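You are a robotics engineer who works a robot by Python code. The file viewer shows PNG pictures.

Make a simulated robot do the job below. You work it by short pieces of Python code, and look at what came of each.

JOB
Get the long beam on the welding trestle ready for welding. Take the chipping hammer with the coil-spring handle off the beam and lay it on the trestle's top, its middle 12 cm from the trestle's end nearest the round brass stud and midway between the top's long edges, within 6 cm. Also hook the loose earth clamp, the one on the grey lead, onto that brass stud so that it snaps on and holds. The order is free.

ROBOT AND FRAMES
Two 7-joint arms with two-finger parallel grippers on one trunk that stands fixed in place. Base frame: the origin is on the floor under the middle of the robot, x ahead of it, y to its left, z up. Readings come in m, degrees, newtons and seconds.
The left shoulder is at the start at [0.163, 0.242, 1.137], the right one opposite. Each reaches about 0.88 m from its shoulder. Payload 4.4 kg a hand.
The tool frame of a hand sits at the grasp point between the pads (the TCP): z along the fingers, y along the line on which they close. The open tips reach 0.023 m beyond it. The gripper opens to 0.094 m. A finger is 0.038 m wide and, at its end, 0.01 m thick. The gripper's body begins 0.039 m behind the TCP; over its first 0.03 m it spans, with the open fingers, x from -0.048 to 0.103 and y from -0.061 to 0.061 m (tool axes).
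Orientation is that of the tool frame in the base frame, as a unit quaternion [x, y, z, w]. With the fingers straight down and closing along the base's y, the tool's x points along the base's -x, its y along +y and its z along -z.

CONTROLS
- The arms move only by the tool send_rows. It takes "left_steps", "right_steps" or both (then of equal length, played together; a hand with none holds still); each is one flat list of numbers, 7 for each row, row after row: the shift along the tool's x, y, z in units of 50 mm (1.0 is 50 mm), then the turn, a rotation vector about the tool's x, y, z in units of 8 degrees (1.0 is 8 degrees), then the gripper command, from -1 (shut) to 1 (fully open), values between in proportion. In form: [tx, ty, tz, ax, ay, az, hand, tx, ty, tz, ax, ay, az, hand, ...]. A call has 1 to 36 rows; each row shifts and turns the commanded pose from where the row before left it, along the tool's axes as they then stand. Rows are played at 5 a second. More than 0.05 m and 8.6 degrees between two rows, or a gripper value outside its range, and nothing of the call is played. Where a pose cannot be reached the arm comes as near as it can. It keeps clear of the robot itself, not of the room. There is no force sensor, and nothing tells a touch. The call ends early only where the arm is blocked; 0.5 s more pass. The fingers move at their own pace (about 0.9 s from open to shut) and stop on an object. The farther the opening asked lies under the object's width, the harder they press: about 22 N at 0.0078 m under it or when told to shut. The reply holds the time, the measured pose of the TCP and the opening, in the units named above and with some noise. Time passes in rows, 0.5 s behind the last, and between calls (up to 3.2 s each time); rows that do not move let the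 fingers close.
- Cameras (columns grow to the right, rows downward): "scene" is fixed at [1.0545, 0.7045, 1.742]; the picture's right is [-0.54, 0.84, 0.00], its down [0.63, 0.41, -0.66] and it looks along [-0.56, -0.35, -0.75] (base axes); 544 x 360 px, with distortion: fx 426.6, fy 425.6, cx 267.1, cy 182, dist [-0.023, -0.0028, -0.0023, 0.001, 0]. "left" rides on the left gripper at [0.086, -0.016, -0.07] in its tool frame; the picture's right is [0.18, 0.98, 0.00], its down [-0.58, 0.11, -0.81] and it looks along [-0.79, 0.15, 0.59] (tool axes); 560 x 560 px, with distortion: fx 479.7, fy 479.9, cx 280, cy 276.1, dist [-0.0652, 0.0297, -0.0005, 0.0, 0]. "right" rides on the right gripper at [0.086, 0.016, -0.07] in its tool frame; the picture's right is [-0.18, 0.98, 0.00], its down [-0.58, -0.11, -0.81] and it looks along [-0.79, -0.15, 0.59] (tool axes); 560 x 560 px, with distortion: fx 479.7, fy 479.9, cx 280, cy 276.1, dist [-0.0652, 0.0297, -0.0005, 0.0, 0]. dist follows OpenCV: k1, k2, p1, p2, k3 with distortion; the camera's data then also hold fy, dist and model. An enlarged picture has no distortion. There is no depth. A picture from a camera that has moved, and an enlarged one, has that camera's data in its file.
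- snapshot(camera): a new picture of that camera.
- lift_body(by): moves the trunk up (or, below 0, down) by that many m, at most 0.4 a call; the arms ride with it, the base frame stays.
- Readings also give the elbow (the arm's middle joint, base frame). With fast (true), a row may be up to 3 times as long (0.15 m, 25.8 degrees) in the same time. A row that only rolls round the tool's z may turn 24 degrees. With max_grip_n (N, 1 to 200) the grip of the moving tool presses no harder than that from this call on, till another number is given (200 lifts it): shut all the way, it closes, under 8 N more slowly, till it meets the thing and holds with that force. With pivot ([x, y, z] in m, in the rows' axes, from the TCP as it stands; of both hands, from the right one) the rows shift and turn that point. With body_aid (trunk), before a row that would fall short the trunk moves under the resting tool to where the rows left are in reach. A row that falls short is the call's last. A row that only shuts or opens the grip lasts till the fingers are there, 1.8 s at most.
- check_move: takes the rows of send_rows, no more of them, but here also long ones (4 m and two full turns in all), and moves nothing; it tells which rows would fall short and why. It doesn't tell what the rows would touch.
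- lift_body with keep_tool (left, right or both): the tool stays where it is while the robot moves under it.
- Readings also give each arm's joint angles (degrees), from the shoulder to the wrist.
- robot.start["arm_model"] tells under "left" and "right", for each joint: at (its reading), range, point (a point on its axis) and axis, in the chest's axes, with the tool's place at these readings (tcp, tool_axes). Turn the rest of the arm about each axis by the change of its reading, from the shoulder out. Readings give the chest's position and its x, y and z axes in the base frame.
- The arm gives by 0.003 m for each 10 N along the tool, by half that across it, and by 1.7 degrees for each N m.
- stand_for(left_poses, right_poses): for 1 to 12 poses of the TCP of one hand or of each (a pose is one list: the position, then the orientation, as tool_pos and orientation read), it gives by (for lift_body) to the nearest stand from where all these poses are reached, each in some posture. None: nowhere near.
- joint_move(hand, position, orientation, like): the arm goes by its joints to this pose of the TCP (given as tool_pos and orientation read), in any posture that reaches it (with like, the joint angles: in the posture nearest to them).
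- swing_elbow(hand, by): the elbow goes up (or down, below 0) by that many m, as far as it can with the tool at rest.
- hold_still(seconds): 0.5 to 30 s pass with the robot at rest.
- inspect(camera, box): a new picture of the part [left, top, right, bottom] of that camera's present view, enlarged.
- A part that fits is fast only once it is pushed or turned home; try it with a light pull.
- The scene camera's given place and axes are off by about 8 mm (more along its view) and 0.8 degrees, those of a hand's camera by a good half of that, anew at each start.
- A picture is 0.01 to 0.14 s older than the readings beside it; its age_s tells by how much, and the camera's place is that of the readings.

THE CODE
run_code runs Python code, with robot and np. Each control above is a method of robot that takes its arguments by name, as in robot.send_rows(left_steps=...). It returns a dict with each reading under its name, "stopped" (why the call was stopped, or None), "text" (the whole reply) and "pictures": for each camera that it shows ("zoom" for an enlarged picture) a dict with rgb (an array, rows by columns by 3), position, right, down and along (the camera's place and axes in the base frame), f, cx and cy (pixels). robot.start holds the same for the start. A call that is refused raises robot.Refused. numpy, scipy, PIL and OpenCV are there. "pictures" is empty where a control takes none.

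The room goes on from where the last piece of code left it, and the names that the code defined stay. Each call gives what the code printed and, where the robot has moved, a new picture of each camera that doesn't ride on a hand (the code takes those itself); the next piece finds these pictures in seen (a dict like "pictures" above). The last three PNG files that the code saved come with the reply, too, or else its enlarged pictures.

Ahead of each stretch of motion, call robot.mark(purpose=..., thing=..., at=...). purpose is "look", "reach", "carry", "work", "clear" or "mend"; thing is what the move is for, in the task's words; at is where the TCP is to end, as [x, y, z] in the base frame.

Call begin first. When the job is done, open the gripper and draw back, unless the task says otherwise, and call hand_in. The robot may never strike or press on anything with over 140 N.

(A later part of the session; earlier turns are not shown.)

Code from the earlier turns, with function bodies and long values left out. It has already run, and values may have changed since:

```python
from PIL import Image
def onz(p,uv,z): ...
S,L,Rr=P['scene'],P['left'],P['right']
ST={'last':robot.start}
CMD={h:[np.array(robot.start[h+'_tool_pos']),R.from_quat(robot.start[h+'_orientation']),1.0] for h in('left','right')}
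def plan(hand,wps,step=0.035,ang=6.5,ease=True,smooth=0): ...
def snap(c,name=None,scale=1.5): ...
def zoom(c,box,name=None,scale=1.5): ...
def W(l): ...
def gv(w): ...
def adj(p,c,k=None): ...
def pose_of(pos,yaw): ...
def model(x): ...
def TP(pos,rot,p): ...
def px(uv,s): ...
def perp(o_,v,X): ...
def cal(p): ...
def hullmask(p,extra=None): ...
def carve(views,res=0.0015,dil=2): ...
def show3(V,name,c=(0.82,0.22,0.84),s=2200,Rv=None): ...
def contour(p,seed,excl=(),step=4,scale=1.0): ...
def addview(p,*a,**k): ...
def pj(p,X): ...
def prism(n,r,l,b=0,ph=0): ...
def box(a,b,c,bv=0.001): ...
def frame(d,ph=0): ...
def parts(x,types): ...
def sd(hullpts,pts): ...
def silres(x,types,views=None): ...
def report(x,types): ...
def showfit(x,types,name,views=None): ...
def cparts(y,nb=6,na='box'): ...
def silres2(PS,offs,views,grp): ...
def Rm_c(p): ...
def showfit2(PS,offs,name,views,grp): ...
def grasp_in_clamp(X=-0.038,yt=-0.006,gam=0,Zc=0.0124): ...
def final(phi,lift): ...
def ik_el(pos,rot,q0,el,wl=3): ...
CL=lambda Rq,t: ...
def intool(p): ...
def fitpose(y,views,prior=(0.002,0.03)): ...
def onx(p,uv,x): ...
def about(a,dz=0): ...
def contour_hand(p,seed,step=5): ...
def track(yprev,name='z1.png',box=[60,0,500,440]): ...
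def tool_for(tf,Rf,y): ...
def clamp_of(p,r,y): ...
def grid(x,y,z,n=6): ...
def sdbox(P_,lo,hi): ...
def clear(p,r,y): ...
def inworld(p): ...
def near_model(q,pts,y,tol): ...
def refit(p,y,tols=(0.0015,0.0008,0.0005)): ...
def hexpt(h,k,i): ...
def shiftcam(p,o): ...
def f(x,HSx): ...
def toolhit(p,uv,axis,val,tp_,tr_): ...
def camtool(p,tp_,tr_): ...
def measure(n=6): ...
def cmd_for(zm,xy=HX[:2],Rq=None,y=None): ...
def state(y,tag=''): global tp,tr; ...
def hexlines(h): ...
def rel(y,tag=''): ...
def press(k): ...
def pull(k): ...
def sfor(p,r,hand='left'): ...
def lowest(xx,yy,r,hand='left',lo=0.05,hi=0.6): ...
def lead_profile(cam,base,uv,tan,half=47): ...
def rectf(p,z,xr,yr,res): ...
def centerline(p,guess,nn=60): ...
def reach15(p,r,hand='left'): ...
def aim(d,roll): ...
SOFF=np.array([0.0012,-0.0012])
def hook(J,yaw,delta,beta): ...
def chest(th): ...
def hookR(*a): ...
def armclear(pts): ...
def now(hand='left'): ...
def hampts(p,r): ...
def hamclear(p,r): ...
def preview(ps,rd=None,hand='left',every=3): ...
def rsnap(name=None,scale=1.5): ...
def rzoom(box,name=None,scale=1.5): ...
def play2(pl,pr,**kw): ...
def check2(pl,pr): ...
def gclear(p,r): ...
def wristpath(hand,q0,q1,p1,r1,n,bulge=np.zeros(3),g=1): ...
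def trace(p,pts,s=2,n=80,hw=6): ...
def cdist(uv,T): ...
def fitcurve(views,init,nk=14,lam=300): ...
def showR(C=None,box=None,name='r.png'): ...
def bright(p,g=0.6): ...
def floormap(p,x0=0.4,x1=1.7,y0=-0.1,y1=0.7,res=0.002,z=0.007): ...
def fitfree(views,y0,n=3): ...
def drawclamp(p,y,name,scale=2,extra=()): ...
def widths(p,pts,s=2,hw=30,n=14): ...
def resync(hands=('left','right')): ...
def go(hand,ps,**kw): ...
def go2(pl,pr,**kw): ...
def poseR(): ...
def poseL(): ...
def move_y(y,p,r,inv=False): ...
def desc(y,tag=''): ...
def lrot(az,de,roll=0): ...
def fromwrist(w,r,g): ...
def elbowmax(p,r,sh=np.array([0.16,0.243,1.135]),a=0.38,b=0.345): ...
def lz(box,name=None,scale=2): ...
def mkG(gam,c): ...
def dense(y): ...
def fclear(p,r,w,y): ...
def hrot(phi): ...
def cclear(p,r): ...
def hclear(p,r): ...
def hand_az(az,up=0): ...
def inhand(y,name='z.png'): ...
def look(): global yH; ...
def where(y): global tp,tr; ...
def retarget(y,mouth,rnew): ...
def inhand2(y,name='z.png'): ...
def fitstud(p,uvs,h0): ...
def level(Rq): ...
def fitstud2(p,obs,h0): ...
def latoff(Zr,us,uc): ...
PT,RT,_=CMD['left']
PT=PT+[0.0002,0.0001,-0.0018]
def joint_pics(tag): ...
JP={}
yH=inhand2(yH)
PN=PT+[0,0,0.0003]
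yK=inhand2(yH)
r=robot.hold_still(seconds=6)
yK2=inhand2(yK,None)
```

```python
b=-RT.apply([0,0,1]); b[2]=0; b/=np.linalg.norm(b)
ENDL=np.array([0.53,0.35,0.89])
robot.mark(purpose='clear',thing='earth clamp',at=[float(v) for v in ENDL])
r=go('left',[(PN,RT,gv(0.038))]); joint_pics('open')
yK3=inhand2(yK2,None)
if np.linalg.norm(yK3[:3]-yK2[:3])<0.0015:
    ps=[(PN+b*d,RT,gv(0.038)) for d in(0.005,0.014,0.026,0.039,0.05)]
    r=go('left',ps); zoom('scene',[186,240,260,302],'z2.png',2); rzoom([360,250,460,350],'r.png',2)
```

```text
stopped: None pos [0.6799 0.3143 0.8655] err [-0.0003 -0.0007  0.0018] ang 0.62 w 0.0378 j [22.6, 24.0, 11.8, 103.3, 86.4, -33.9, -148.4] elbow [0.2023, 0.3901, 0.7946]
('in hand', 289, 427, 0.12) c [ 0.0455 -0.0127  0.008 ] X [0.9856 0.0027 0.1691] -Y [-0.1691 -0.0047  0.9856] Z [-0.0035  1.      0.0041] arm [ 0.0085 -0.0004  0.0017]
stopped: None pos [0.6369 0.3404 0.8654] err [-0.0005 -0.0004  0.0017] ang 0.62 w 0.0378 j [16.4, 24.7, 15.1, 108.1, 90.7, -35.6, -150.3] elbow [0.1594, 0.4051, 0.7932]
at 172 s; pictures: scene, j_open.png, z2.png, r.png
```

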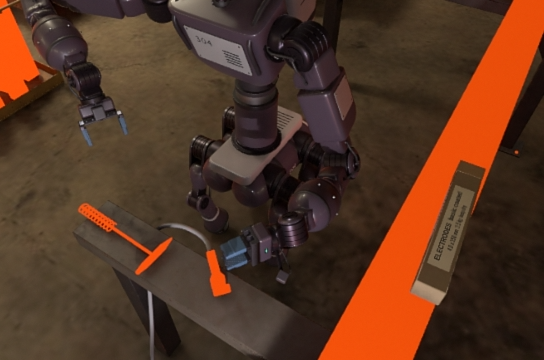

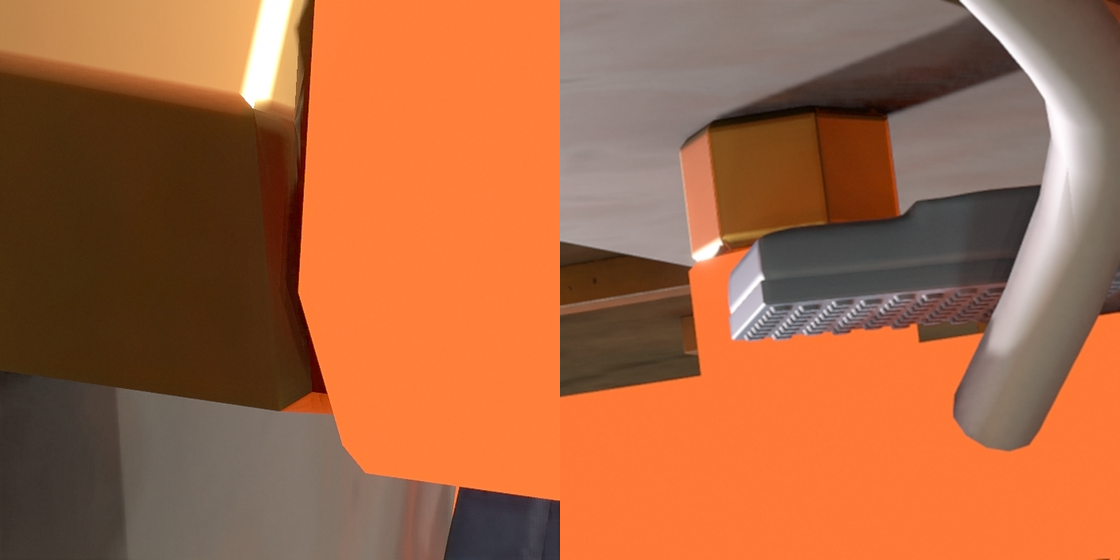

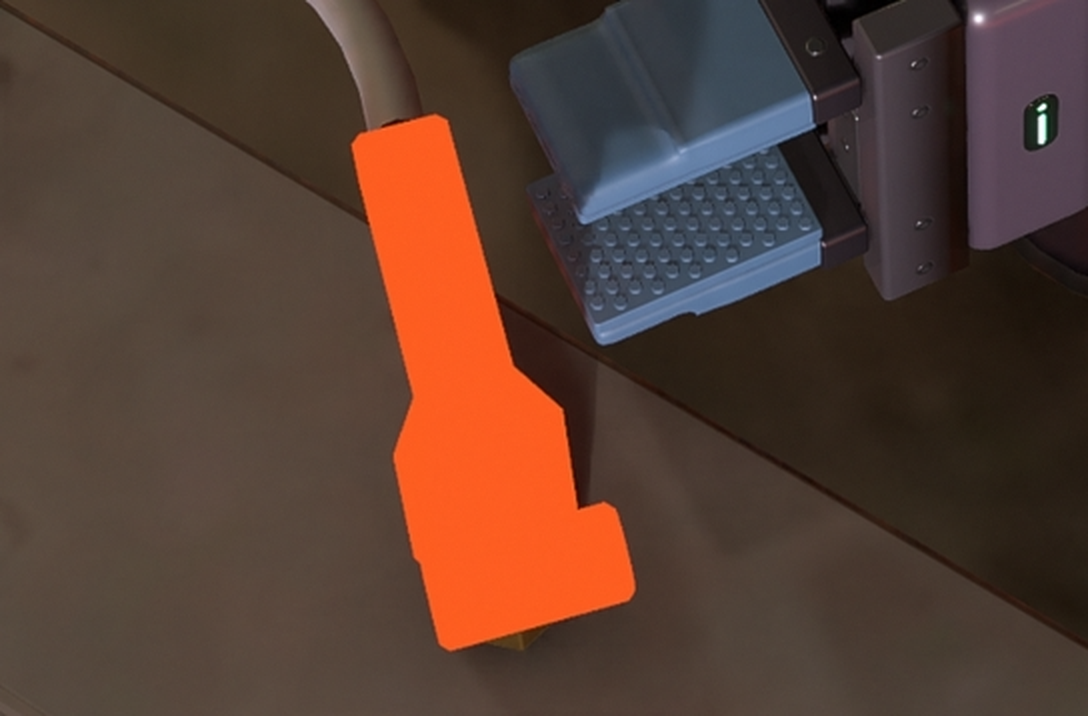

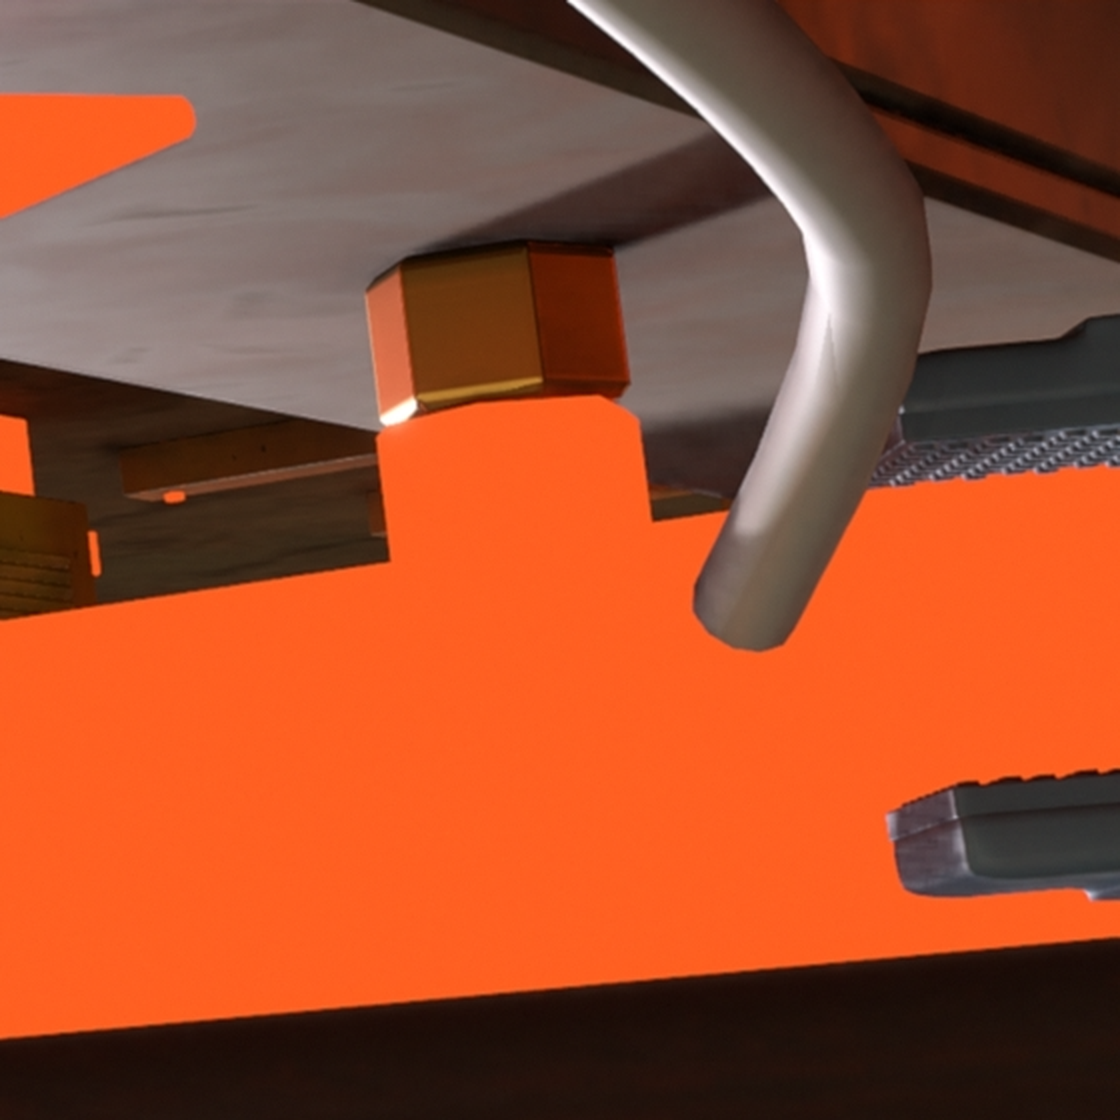

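```python
ps=plan('left',W([(PN+b*0.095+[0,-0.005,0.008],RT,gv(0.05)),(np.array([0.52,0.36,0.89]),hand_az(-20,0),1)]),step=0.022,ang=5,smooth=1)
preview(ps,every=2)
robot.mark(purpose='clear',thing='earth clamp',at=[0.52,0.36,0.89])
r=go('left',ps); now('left'); now('right')
r=robot.hold_still(seconds=3); ST['last']=r
SE=snap('scene','s.png',2); FZ=shiftcam(cal(zoom('scene',[55,185,265,325],'z.png',2)),SOFF); RZ=rsnap('r.png',2)
```

```text
[0.6313 0.3436 0.8649] [  16.   25.   15.  109.   91.  -36. -150.] 0.0 [0.1538 0.4043 0.7934] (0.036, 'top', 2) (-0.027, 'top')
[0.6001 0.356  0.8715] [  11.   25.   18.  113.   93.  -37. -150.] 0.0 [0.1238 0.4096 0.7969] (0.066, 'top', 2) (-0.021, 'top')
[0.5604 0.3595 0.8806] [   5.   23.   19.  120.   87.  -33. -144.] 0.0 [0.0786 0.3993 0.7983] (0.108, 'top', 2) (-0.006, 'top')
[0.5267 0.3599 0.8885] [  -0.   20.   20.  127.   81.  -31. -140.] 0.0 [0.0418 0.3813 0.7998] (0.144, 'top', 2) (0.041, 'top')
[0.52 0.36 0.89] [  -1.   19.   21.  128.   80.  -31. -139.] 0.0 [0.0347 0.377  0.8003] (0.15, 'beam', 1) (0.05, 'top')
stopped: None pos [0.5205 0.3608 0.8927] err [0.0005 0.0008 0.0027] ang 0.48 w 0.0942 j [-1.4, 19.4, 20.5, 127.9, 80.0, -30.0, -139.1] elbow [0.0335, 0.3788, 0.8021]
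left arm clearance (0.149, 'beam', 1) wrist [0.3676 0.416  0.8903] shoulder [0.1426 0.2447 1.1352]
right arm clearance (0.197, 'top', 2) wrist [ 0.4808 -0.2625  1.0451] shoulder [ 0.1708 -0.2386  1.146 ]
at 178 s; pictures: scene, s.png, z.png, r.png
```

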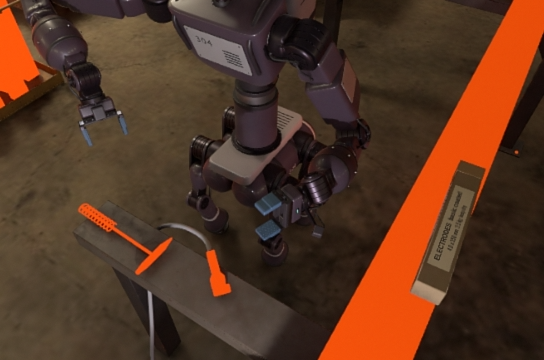

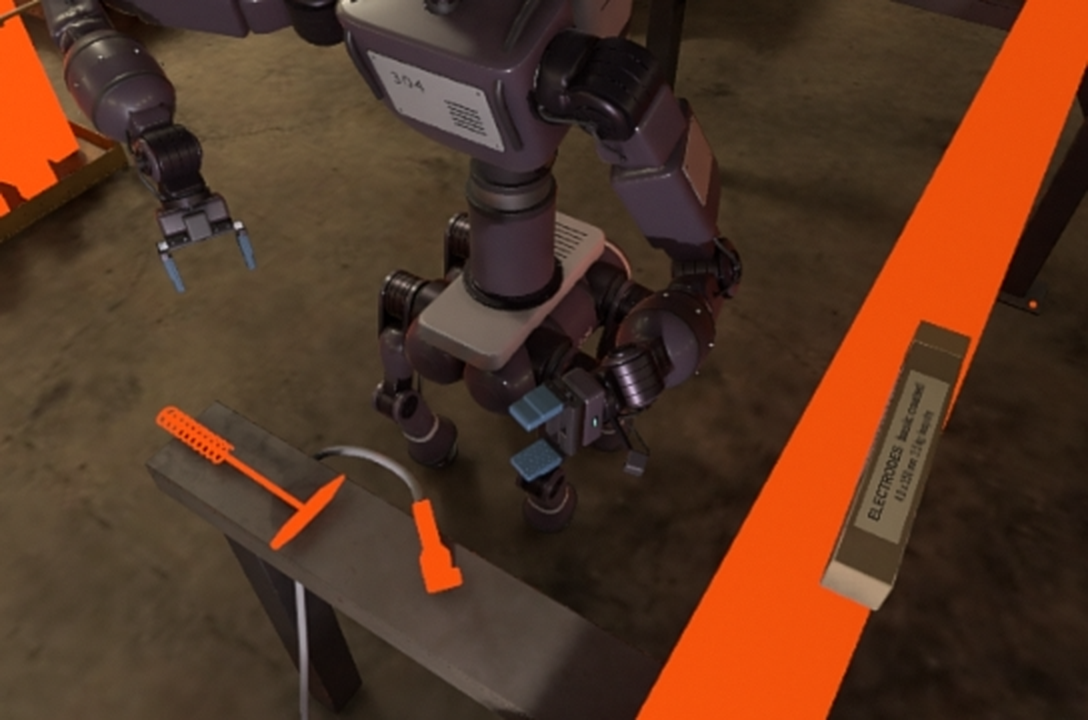

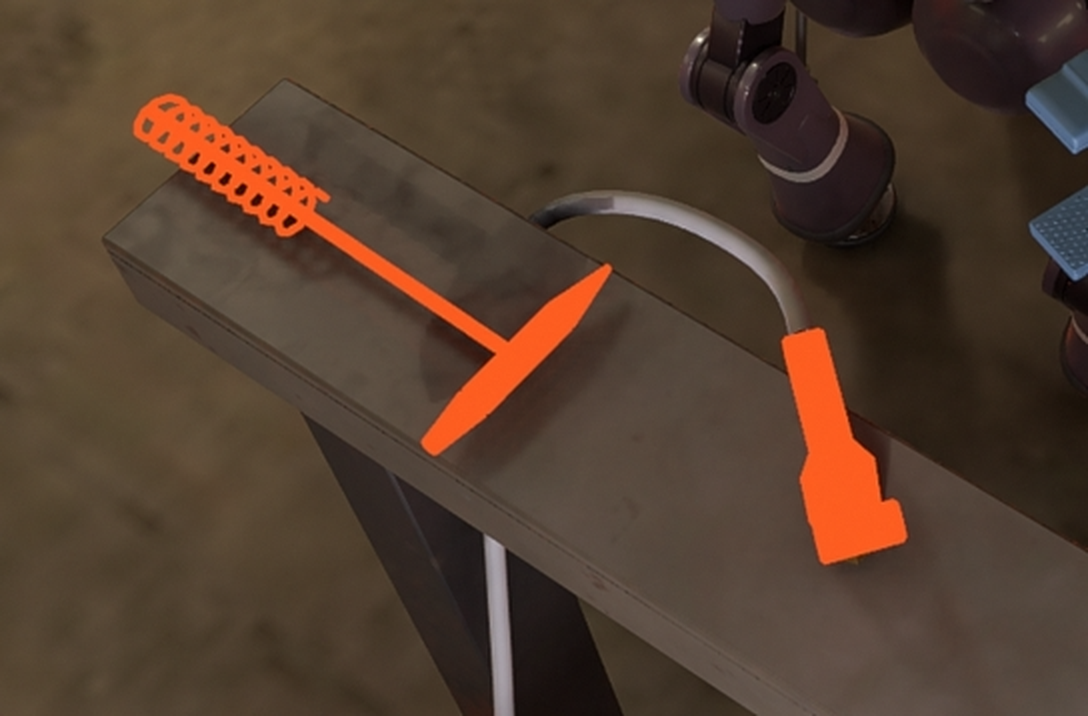

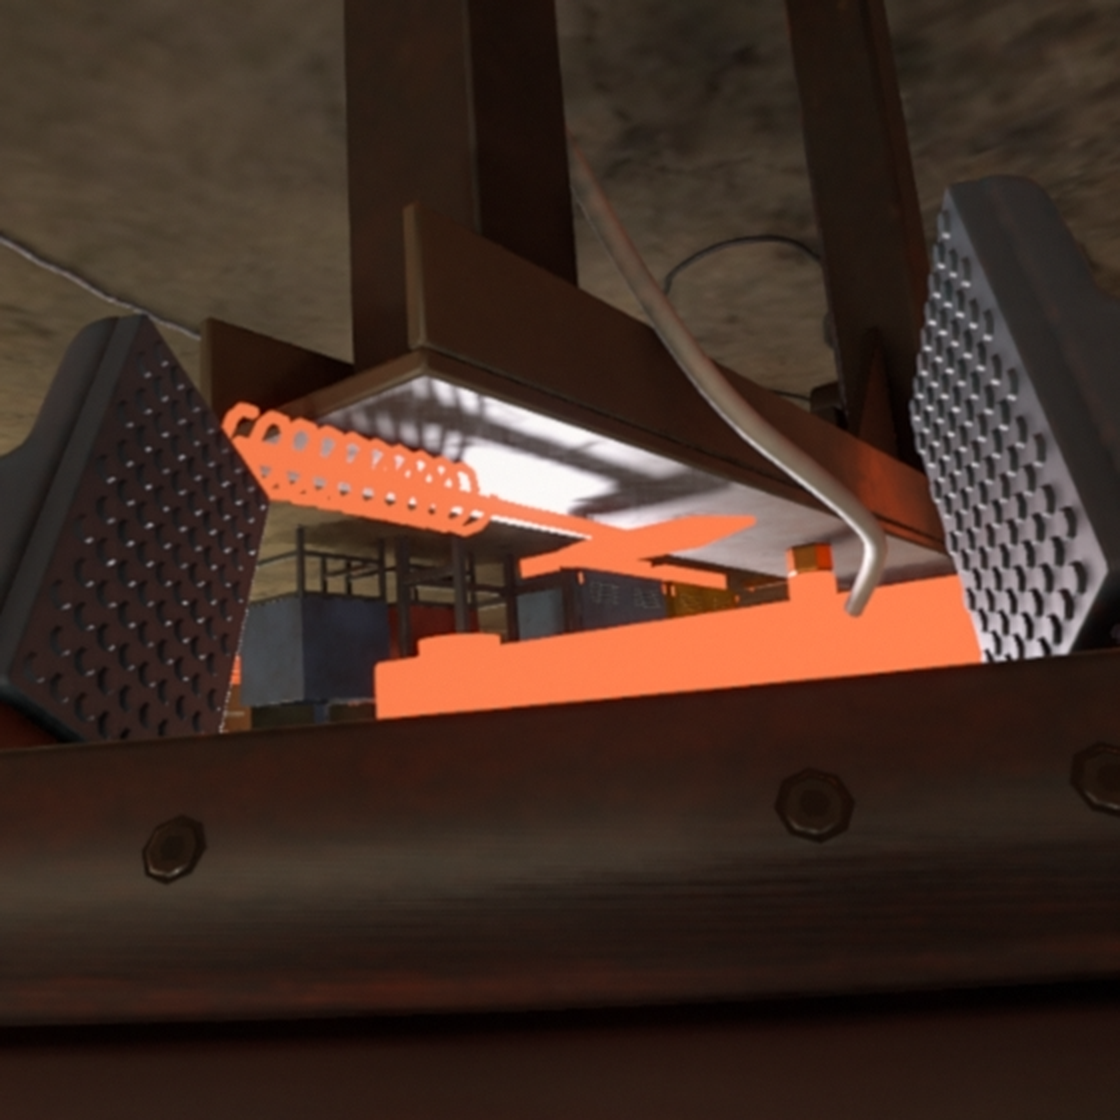

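```python
c1=onz(FZ,px((286,79),2),0.810); c2=onz(FZ,px((103,240),2),0.810); rear=onz(FZ,px((150,108),2),0.825); head=onz(FZ,px((528,367),2),0.821)
mid=(rear+head)/2; print('corners',c1,c2,'rear',rear,'head front',head,'length',np.linalg.norm(head-rear))
print('middle from the end',mid[1]-(c1[1]+c2[1])/2,'off the centre line',mid[0]-(c1[0]+c2[0])/2)
Image.fromarray(np.hstack([np.asarray(S['rgb']),np.asarray(SE['rgb'])]).astype(np.uint8)).resize((1632,540),Image.LANCZOS).save('a.png')
```

```text
corners [ 0.6582 -0.0799  0.81  ] [ 0.7851 -0.0798  0.81  ] rear [ 0.7177 -0.1141  0.825 ] head front [0.727  0.1667 0.821 ] length 0.2810041958200416
middle from the end 0.10613309252541192 off the centre line 0.0007403789558656504
at 178 s; pictures: a.png
```

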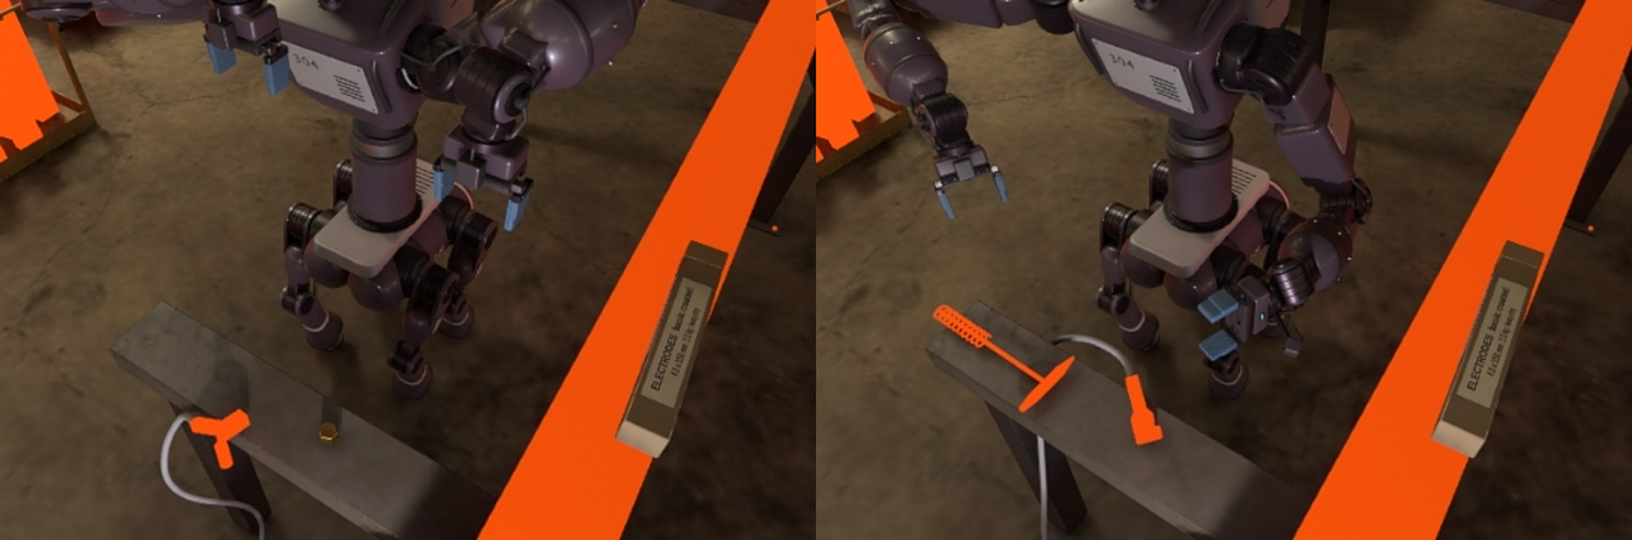

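Request:
hand_in()

```text
Handed in.
```

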